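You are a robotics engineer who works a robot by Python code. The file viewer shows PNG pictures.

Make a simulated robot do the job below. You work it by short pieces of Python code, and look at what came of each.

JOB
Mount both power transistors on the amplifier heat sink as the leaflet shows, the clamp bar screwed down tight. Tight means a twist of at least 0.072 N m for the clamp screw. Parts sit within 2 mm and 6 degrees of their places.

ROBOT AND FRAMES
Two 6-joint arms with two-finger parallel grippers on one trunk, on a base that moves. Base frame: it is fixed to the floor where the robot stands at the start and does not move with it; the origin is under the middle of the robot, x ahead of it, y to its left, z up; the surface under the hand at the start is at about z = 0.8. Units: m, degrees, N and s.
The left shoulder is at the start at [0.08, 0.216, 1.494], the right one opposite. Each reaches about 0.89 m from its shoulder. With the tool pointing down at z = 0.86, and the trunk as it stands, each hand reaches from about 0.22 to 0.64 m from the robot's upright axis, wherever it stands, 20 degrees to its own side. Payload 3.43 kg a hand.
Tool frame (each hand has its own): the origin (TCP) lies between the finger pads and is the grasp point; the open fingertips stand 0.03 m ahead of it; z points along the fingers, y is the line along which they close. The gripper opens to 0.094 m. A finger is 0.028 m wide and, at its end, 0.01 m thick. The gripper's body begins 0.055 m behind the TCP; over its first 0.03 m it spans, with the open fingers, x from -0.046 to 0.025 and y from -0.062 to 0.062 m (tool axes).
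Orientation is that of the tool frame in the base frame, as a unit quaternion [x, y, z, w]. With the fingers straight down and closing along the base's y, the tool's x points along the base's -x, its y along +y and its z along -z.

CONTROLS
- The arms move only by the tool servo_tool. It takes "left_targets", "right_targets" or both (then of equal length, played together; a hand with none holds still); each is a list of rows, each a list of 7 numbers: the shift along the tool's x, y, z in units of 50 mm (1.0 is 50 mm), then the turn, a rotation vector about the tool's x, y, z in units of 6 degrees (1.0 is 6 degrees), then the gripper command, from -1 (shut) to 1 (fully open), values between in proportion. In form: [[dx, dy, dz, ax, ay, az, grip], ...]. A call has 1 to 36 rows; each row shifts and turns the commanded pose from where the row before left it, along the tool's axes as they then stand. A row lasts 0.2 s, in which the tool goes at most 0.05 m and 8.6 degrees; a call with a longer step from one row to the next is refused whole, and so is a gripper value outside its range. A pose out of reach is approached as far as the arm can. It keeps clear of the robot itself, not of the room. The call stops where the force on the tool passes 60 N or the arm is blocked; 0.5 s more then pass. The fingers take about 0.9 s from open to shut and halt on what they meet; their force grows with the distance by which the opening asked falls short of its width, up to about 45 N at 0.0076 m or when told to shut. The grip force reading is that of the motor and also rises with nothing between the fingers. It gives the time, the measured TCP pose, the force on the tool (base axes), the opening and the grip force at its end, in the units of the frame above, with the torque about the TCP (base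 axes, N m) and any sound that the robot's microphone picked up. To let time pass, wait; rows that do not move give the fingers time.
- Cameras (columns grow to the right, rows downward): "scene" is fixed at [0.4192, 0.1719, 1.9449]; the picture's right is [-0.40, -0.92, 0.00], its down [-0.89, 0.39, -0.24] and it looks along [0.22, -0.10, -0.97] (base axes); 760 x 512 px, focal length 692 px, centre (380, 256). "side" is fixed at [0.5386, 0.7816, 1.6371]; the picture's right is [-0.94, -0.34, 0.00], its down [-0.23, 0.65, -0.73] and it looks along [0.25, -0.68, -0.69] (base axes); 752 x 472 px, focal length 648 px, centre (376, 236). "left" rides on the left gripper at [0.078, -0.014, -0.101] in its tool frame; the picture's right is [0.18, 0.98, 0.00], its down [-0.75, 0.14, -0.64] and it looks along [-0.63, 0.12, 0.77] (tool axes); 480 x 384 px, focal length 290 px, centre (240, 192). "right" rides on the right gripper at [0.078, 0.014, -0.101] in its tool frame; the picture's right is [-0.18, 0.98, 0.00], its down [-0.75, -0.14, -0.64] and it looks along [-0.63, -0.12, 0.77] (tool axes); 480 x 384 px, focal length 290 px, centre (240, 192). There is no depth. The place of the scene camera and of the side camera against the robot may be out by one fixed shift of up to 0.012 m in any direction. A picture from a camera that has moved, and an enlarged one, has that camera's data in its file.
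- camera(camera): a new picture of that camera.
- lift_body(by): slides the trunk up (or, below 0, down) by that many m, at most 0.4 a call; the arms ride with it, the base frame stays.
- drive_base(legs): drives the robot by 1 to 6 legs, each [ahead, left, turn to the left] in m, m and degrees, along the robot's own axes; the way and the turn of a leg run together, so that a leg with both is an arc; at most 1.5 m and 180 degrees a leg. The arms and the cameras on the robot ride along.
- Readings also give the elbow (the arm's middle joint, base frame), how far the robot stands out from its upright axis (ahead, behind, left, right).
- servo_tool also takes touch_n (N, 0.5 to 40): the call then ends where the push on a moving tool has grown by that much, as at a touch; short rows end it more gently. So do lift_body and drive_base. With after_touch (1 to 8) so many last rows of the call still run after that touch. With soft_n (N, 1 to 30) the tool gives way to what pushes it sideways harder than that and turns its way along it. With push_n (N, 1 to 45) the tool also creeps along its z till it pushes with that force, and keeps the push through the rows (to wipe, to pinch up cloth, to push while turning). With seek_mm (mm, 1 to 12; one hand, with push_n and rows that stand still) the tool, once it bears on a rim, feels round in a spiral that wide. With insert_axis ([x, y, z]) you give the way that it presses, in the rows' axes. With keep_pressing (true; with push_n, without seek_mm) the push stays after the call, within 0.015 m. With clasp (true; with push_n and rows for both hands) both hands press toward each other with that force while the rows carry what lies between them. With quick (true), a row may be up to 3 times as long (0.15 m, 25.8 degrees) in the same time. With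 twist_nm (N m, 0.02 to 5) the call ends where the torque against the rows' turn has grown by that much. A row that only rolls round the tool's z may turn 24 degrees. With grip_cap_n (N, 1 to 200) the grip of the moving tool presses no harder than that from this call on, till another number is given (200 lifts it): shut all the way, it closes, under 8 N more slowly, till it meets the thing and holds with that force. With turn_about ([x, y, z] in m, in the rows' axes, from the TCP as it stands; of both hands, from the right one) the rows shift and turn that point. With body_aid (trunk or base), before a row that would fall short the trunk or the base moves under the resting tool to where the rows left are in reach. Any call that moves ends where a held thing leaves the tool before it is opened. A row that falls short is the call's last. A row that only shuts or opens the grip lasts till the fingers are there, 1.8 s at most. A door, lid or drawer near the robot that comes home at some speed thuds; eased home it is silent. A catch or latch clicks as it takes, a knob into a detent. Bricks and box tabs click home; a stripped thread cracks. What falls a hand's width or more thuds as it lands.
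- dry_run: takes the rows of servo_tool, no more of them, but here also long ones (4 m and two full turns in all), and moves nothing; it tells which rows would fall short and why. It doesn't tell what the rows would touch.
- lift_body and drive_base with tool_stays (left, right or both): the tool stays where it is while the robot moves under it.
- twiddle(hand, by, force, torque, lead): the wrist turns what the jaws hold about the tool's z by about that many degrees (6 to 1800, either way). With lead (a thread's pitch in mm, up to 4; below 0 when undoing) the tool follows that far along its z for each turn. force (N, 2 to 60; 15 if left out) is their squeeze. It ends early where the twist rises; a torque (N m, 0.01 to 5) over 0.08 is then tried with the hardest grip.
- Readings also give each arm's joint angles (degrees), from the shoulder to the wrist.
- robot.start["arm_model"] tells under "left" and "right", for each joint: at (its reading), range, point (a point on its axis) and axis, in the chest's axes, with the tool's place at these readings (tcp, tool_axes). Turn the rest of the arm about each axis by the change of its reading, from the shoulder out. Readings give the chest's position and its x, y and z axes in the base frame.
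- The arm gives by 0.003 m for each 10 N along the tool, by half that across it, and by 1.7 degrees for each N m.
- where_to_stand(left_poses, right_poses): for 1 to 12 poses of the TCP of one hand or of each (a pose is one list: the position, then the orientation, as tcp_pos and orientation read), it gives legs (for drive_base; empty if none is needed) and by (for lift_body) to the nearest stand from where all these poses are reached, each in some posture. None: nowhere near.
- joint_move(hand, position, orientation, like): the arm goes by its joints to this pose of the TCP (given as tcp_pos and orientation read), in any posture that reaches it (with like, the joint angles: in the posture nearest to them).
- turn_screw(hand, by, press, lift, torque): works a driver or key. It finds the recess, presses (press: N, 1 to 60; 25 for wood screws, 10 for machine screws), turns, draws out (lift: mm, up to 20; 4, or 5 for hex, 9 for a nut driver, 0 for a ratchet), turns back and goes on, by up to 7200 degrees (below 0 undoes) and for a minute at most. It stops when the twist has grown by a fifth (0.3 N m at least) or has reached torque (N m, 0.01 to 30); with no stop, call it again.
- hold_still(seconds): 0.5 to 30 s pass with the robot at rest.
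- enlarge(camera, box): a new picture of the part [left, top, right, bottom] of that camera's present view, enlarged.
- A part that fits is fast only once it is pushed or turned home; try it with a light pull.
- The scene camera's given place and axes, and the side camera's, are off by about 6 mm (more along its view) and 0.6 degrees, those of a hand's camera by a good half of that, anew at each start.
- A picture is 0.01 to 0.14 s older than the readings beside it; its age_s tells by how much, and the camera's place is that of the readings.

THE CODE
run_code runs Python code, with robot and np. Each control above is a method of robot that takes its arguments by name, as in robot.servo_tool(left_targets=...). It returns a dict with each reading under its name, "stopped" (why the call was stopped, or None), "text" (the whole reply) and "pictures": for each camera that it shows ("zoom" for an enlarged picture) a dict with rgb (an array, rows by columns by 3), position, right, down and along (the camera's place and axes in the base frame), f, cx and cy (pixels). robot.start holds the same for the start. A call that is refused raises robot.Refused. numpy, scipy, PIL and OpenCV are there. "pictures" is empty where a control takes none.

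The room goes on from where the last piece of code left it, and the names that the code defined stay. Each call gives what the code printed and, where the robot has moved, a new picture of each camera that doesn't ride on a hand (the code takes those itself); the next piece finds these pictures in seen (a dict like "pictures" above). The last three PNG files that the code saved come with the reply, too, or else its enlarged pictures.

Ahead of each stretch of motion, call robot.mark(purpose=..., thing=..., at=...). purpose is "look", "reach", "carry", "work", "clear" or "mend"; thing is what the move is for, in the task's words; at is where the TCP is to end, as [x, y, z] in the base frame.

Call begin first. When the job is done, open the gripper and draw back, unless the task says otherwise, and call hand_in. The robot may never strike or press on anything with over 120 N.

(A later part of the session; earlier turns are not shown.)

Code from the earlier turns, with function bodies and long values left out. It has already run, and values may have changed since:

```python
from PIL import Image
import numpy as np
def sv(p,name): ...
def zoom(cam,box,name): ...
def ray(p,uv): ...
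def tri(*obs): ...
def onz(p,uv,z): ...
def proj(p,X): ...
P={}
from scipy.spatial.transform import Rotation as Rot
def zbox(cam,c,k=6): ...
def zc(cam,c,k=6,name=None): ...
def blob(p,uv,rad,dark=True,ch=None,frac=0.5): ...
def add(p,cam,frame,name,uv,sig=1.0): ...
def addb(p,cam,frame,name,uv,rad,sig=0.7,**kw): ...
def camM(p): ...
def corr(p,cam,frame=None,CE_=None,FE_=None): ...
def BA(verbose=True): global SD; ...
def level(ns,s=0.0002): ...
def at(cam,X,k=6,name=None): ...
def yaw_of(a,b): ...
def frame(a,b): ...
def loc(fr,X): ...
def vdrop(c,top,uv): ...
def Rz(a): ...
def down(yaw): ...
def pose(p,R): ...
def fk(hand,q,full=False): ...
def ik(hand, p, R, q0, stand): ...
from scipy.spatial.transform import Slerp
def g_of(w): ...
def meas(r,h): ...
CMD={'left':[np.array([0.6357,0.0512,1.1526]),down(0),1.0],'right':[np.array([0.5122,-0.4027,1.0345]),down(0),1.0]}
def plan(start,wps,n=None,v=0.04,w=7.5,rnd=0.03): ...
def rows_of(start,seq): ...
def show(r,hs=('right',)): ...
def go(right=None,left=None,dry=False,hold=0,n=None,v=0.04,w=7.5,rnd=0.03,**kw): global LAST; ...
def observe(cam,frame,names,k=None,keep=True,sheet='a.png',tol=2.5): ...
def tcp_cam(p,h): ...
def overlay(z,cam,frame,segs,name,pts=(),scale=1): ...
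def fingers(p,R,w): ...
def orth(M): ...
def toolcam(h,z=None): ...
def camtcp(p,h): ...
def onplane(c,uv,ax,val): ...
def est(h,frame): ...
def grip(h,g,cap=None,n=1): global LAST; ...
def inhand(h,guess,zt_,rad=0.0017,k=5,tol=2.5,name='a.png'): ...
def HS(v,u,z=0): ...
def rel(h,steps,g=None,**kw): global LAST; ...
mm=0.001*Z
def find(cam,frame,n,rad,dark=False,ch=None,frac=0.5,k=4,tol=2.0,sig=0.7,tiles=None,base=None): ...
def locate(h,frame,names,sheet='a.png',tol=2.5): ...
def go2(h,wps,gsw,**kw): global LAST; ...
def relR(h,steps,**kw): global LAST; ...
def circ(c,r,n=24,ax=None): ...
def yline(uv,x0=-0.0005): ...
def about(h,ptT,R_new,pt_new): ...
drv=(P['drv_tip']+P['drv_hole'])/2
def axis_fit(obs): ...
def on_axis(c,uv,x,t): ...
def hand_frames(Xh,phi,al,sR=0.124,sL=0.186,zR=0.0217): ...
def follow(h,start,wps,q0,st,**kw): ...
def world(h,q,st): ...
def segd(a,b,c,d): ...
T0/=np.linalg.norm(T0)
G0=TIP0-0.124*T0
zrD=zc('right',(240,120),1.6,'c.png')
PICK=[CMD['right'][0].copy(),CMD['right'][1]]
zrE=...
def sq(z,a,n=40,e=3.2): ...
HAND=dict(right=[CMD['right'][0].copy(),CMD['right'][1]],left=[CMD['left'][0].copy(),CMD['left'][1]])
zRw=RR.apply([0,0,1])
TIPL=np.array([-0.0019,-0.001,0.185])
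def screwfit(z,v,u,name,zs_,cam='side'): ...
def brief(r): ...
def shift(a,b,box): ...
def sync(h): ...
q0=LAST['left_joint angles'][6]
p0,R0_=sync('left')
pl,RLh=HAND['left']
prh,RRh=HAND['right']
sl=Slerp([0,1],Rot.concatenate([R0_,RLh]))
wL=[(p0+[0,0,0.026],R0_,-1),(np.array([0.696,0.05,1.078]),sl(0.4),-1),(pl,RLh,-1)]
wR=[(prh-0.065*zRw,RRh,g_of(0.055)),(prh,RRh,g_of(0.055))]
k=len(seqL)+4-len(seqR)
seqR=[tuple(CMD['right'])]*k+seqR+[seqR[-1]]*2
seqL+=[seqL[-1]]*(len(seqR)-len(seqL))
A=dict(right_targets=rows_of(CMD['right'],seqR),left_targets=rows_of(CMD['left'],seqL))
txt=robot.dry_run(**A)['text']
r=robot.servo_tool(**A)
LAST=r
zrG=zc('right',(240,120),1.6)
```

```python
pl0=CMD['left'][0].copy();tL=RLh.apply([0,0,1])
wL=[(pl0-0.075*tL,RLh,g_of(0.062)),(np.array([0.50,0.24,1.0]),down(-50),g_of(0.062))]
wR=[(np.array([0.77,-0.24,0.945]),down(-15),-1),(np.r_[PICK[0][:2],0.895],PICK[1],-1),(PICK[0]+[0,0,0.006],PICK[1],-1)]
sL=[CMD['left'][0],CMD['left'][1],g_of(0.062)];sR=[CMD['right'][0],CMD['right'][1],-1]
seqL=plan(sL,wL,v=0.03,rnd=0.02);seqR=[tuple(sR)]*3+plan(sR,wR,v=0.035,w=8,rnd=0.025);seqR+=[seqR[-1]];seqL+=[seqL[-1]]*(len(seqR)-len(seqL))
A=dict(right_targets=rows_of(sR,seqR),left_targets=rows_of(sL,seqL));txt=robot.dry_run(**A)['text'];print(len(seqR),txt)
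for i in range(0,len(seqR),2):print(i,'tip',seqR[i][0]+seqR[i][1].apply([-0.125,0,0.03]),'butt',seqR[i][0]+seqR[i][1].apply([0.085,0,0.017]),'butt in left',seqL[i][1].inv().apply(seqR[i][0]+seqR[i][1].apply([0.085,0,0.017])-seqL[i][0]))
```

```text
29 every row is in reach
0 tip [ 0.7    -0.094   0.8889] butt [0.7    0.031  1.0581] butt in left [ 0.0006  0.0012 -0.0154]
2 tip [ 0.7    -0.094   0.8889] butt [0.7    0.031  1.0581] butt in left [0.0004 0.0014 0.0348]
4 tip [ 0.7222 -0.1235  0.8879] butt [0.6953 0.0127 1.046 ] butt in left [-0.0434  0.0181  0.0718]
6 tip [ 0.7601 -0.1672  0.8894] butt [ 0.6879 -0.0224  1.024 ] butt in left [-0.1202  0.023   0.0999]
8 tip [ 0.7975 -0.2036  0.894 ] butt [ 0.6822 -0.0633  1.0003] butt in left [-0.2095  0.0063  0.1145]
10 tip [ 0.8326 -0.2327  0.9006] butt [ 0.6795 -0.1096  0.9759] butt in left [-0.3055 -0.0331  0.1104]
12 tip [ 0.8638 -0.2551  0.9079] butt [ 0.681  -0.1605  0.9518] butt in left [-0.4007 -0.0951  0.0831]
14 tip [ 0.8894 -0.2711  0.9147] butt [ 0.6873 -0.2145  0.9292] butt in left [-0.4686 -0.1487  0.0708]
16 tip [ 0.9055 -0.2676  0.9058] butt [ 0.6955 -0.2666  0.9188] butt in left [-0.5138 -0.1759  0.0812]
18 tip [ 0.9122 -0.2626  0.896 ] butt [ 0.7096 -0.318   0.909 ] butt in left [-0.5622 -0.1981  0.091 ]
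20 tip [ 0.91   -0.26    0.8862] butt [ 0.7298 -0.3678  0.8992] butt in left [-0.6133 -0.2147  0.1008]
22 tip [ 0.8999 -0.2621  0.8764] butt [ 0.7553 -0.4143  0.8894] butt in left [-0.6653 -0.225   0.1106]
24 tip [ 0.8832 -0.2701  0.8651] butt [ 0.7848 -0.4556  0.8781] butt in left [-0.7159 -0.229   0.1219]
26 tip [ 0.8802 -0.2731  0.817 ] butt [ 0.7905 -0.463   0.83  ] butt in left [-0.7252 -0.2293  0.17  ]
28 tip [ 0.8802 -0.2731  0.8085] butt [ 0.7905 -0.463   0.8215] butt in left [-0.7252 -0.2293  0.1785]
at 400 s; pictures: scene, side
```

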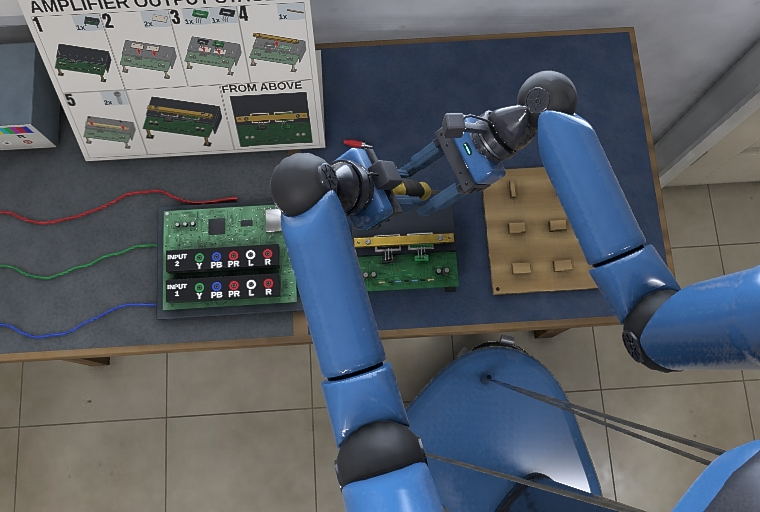

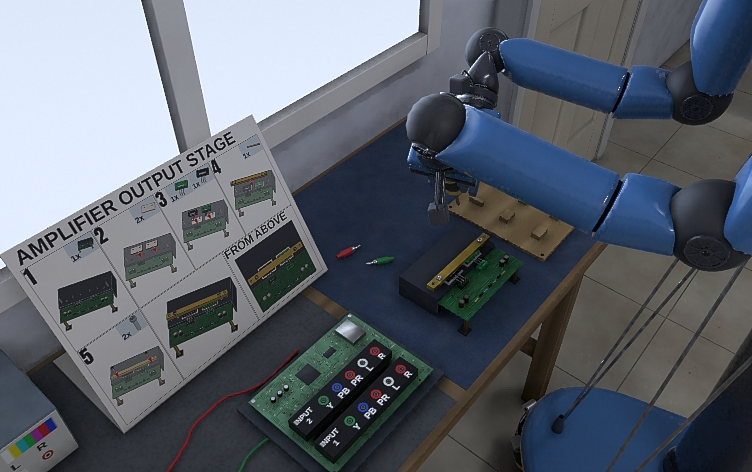

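```python
robot.mark(purpose="reach",thing="screwdriver",at=[float(x) for x in CMD['right'][0]])
r=grip('right',-1,35)
assert 0.025<r['right_gripper_width']<0.032 and r['right_grip_force']>15
robot.mark(purpose="carry",thing="screwdriver, back to its place",at=[float(x) for x in PICK[0]])
r=grip('left',g_of(0.062))
r=robot.servo_tool(**A);LAST=r;CMD['right']=list(seqR[-1]);CMD['left']=list(seqL[-1]);show(r,['left','right']);print([k for k in r if 'reach' in k])
zrG=zc('right',(240,120),1.6);Image.fromarray(np.hstack([zrD['rgb'],zrG['rgb']]).astype(np.uint8)).save('a.png')
zF=at('side',G0+0.02*T0,7,'b.png')
```

```text
t 401.6 stopped None chest [0.2099, -0.0254, 1.4932]
right [ 0.7009 -0.0366  1.0049] err [0.9 0.  1. ] [-0.17  0.26  0.21] F [-1.8, 0.5, -0.1] M [0.0, -0.02, 0.01] w 0.0284 gf 31.2 q [23.7, -3.8, 0.0, 101.8, 50.2, -95.7, 96.0]
t 402.5 stopped None chest [0.21, -0.0254, 1.4932]
left [0.7006 0.0155 1.0383] err [ 1.5 -0.3 -0.1] [ 0.08 -0.24 -0.21] F [0.4, 0.1, 0.0] M [0.01, -0.03, -0.02] w 0.0624 gf 0.1 q [-31.0, 24.6, 0.0, 76.3, 35.8, -93.6, -77.8]
t 408.6 stopped None chest [0.2098, -0.0255, 1.4932]
left [0.5008 0.2402 0.9992] err [ 0.8  0.2 -0.8] [ 0.16 -0.2  -0.05] F [0.0, -0.7, -0.1] M [-0.03, 0.0, -0.04] w 0.0624 gf 0.0 q [-16.7, -7.0, 0.0, 117.2, -0.1, -110.0, -56.7]
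right [ 0.828  -0.386   0.8388] err [1.2 0.1 0.3] [-0.19 -0.12  0.14] F [-0.7, -0.4, -0.1] M [0.0, 0.01, 0.01] w 0.0284 gf 31.2 q [46.3, 31.4, 0.0, 35.3, -0.1, -66.5, -87.6]
[]
at 409 s; pictures: scene, side, a.png, b.png
```

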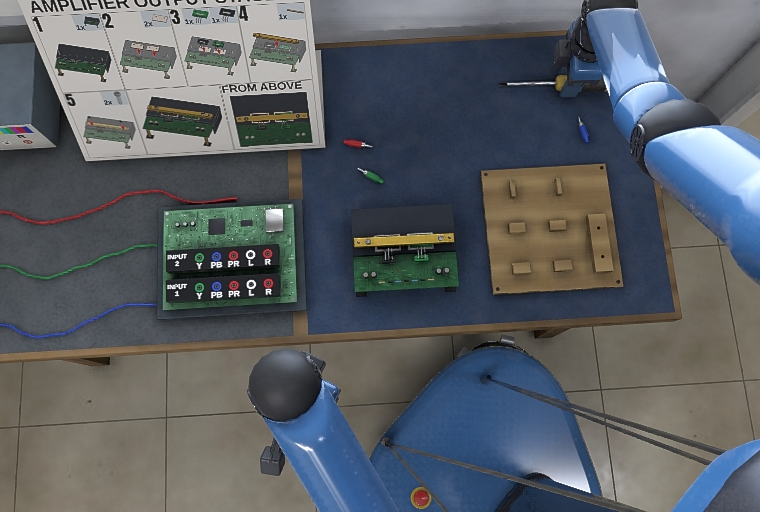

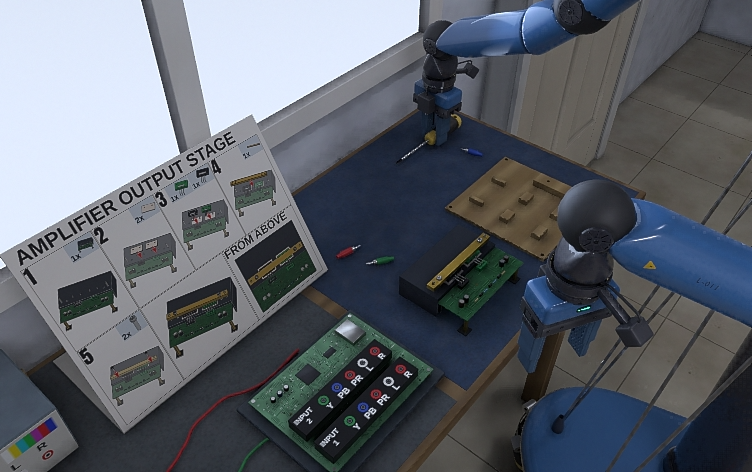

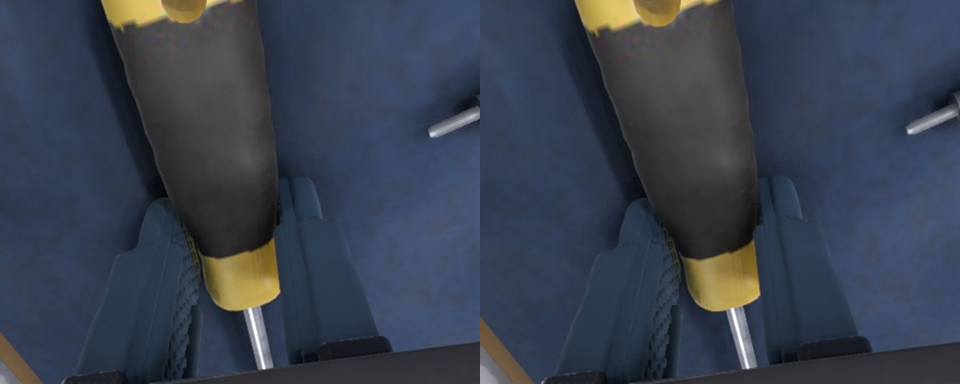

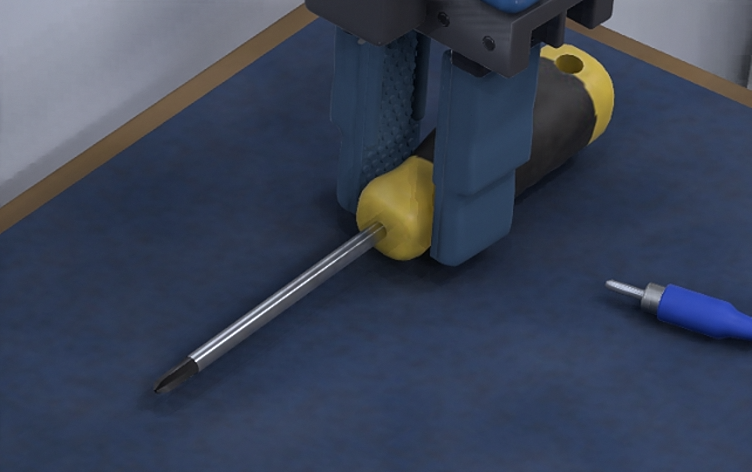

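```python
r=rel('right',[-s*mm for s in [2,1.8,1.3,0.9,0.7,0.5]],touch_n=3)
p0=CMD['right'][0].copy();end=np.array([0.76,-0.37,0.95])
robot.mark(purpose="clear",thing="screwdriver",at=[float(x) for x in end])
r=grip('right',g_of(0.048))
r=go2('right',[(p0+[0,0,0.07],CMD['right'][1],0),(end,CMD['right'][1],1.0)],0.6,v=0.03,hold=2)
zS=at('scene',HS(-0.008,0,0.016),6.5,'a.png');zF=at('side',HS(-0.005,0,0.012),7,'b.png');zD2=at('scene',drv,5,'c.png')
```

```text
t 410.4 stopped stopped in row 6 (right hand): the force on the tool changed by as much as was asked; the commanded pose now lies on the row's line, as far along as the tool got chest [0.2096, -0.0254, 1.4932]
right [ 0.8273 -0.3865  0.8338] err [ 0.5 -0.4  2.5] [-0.1  -0.06  0.14] F [-1.5, 0.4, 1.2] M [-0.02, 0.05, 0.01] w 0.0284 gf 31.3 q [46.3, 32.7, 0.0, 31.9, -0.1, -64.5, -87.6]
t 411.2 stopped None chest [0.2098, -0.0254, 1.4932]
right [ 0.8276 -0.3865  0.8335] err [ 0.2 -0.1  0.2] [-0.19 -0.12  0.14] F [-0.3, -0.3, -0.4] M [-0.02, 0.0, 0.01] w 0.0475 gf 0.1 q [46.3, 32.7, 0.0, 31.9, -0.1, -64.4, -87.6]
t 413.5 stopped None chest [0.2098, -0.0254, 1.4932]
right [ 0.7599 -0.3693  0.9507] err [-0.1  0.7  0.7] [-0.03  0.25 -0.02] F [0.0, -0.2, -0.9] M [0.01, 0.0, -0.03] w 0.0938 gf 0.1 q [47.7, 11.9, 0.0, 86.6, -0.1, -98.5, -89.1]
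at 414 s; pictures: scene, side, a.png, b.png, c.png
```

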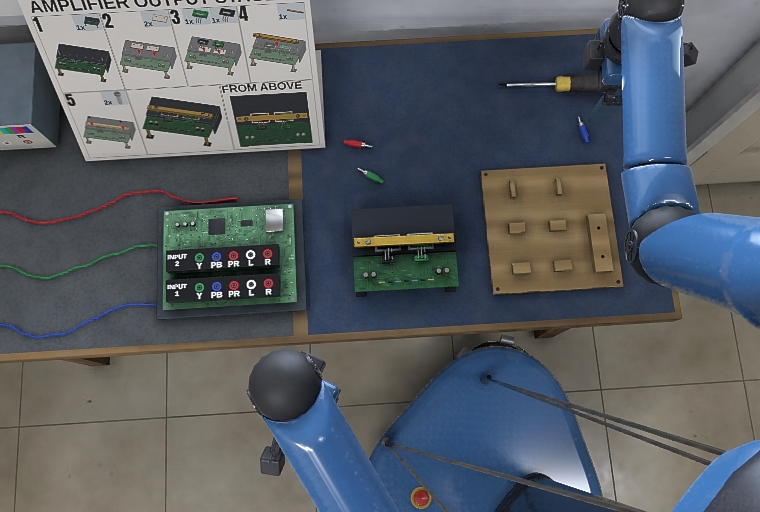

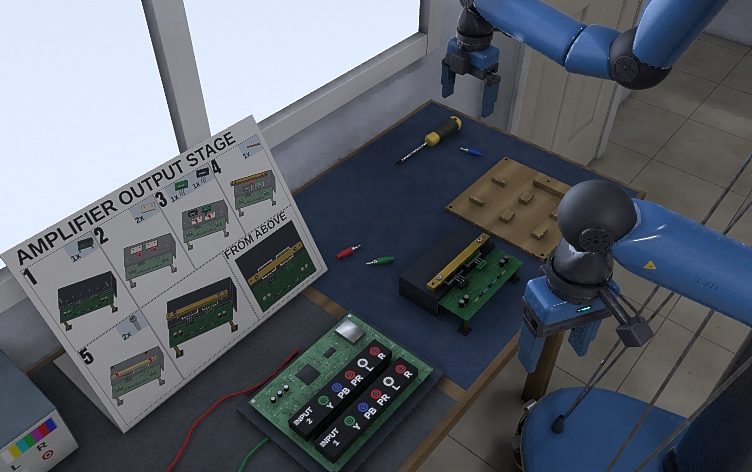

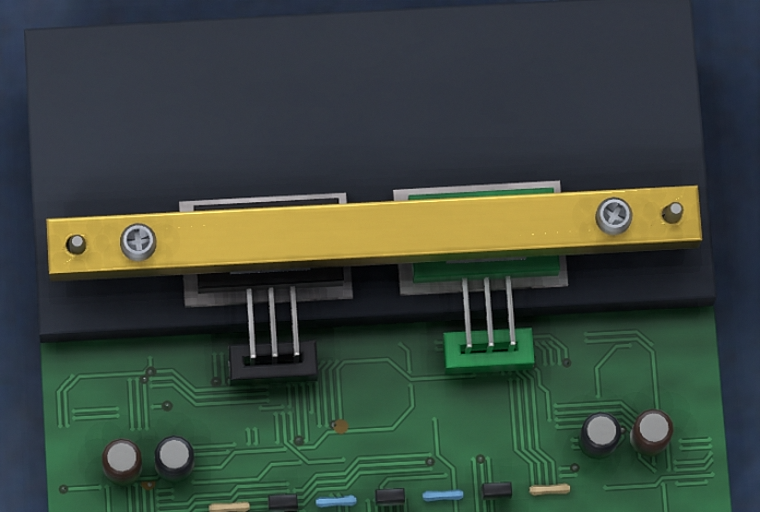

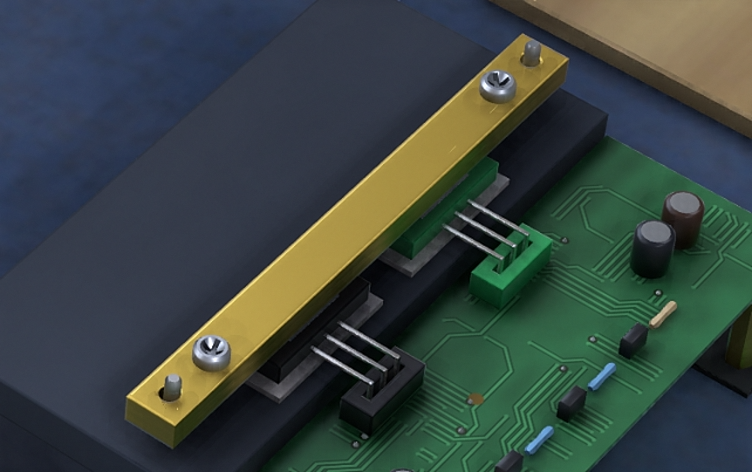

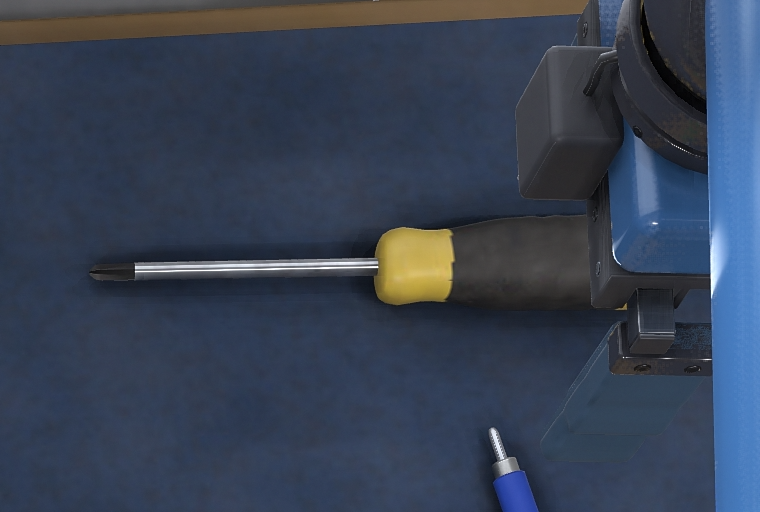

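```python
cS,cF=corr(zS,'scene'),corr(zF,'side');fr=frame('hL','hR')
for n,a,b in [('bar far left',(47,219),(126,398)),('bar near left',(50,274),(175,427)),('bar far right',(697,185),(524,33)),('bar near right',(702,240),(569,59)),('screw L',(138.5,240.5),(212,346)),('screw R',(614.5,214),(498.5,80)),('pad1 near left',(185.5,306),(279,401)),('pad2 near right',(568.5,286),(510,180))]:
    x,e=tri((cS,a),(cF,b));print(n,loc(fr,x),e)
for n,uv,z_ in [('pad1 fl',(179,201),.002),('pad1 fr',(346.5,193),.002),('pad2 fl',(393,190),.002),('pad2 fr',(560,181),.002),('black fl',(193,206),.008),('black fr',(339,198.5),.008),('green fl',(408,195),.008),('green fr',(554.5,187),.008)]:print(n,loc(fr,onz(cS,uv,fr[0][2]+z_)))
```

```text
bar far left [ 8.3 81.6 14.8] [np.float64(0.01), np.float64(0.01)]
bar near left [-5.8 81.7 15. ] [np.float64(0.06), np.float64(0.06)]
bar far right [  6.6 -80.2  16.1] [np.float64(0.25), np.float64(0.25)]
bar near right [ -7.1 -80.2  15.4] [np.float64(0.03), np.float64(0.03)]
screw L [ 0.3 59.4 19.6] [np.float64(0.2), np.float64(0.2)]
screw R [ -0.2 -58.6  19.5] [np.float64(0.11), np.float64(0.11)]
pad1 near left [-12.5  48.5   0.9] [np.float64(0.0), np.float64(0.0)]
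pad2 near right [-13.3 -47.5   1.6] [np.float64(0.11), np.float64(0.11)]
pad1 fl [14.5 48.5  2. ]
pad1 fr [14.   6.3  2. ]
pad2 fl [14.1 -5.4  2. ]
pad2 fr [ 13.8 -47.6   2. ]
black fl [11.3 45.1  8. ]
black fr [11.   8.6  8. ]
green fl [10.9 -8.7  8. ]
green fr [ 10.7 -45.5   8. ]
at 414 s; pictures: none, as the robot has not moved
```

Request:
hand_in()

```text
Handed in.
```

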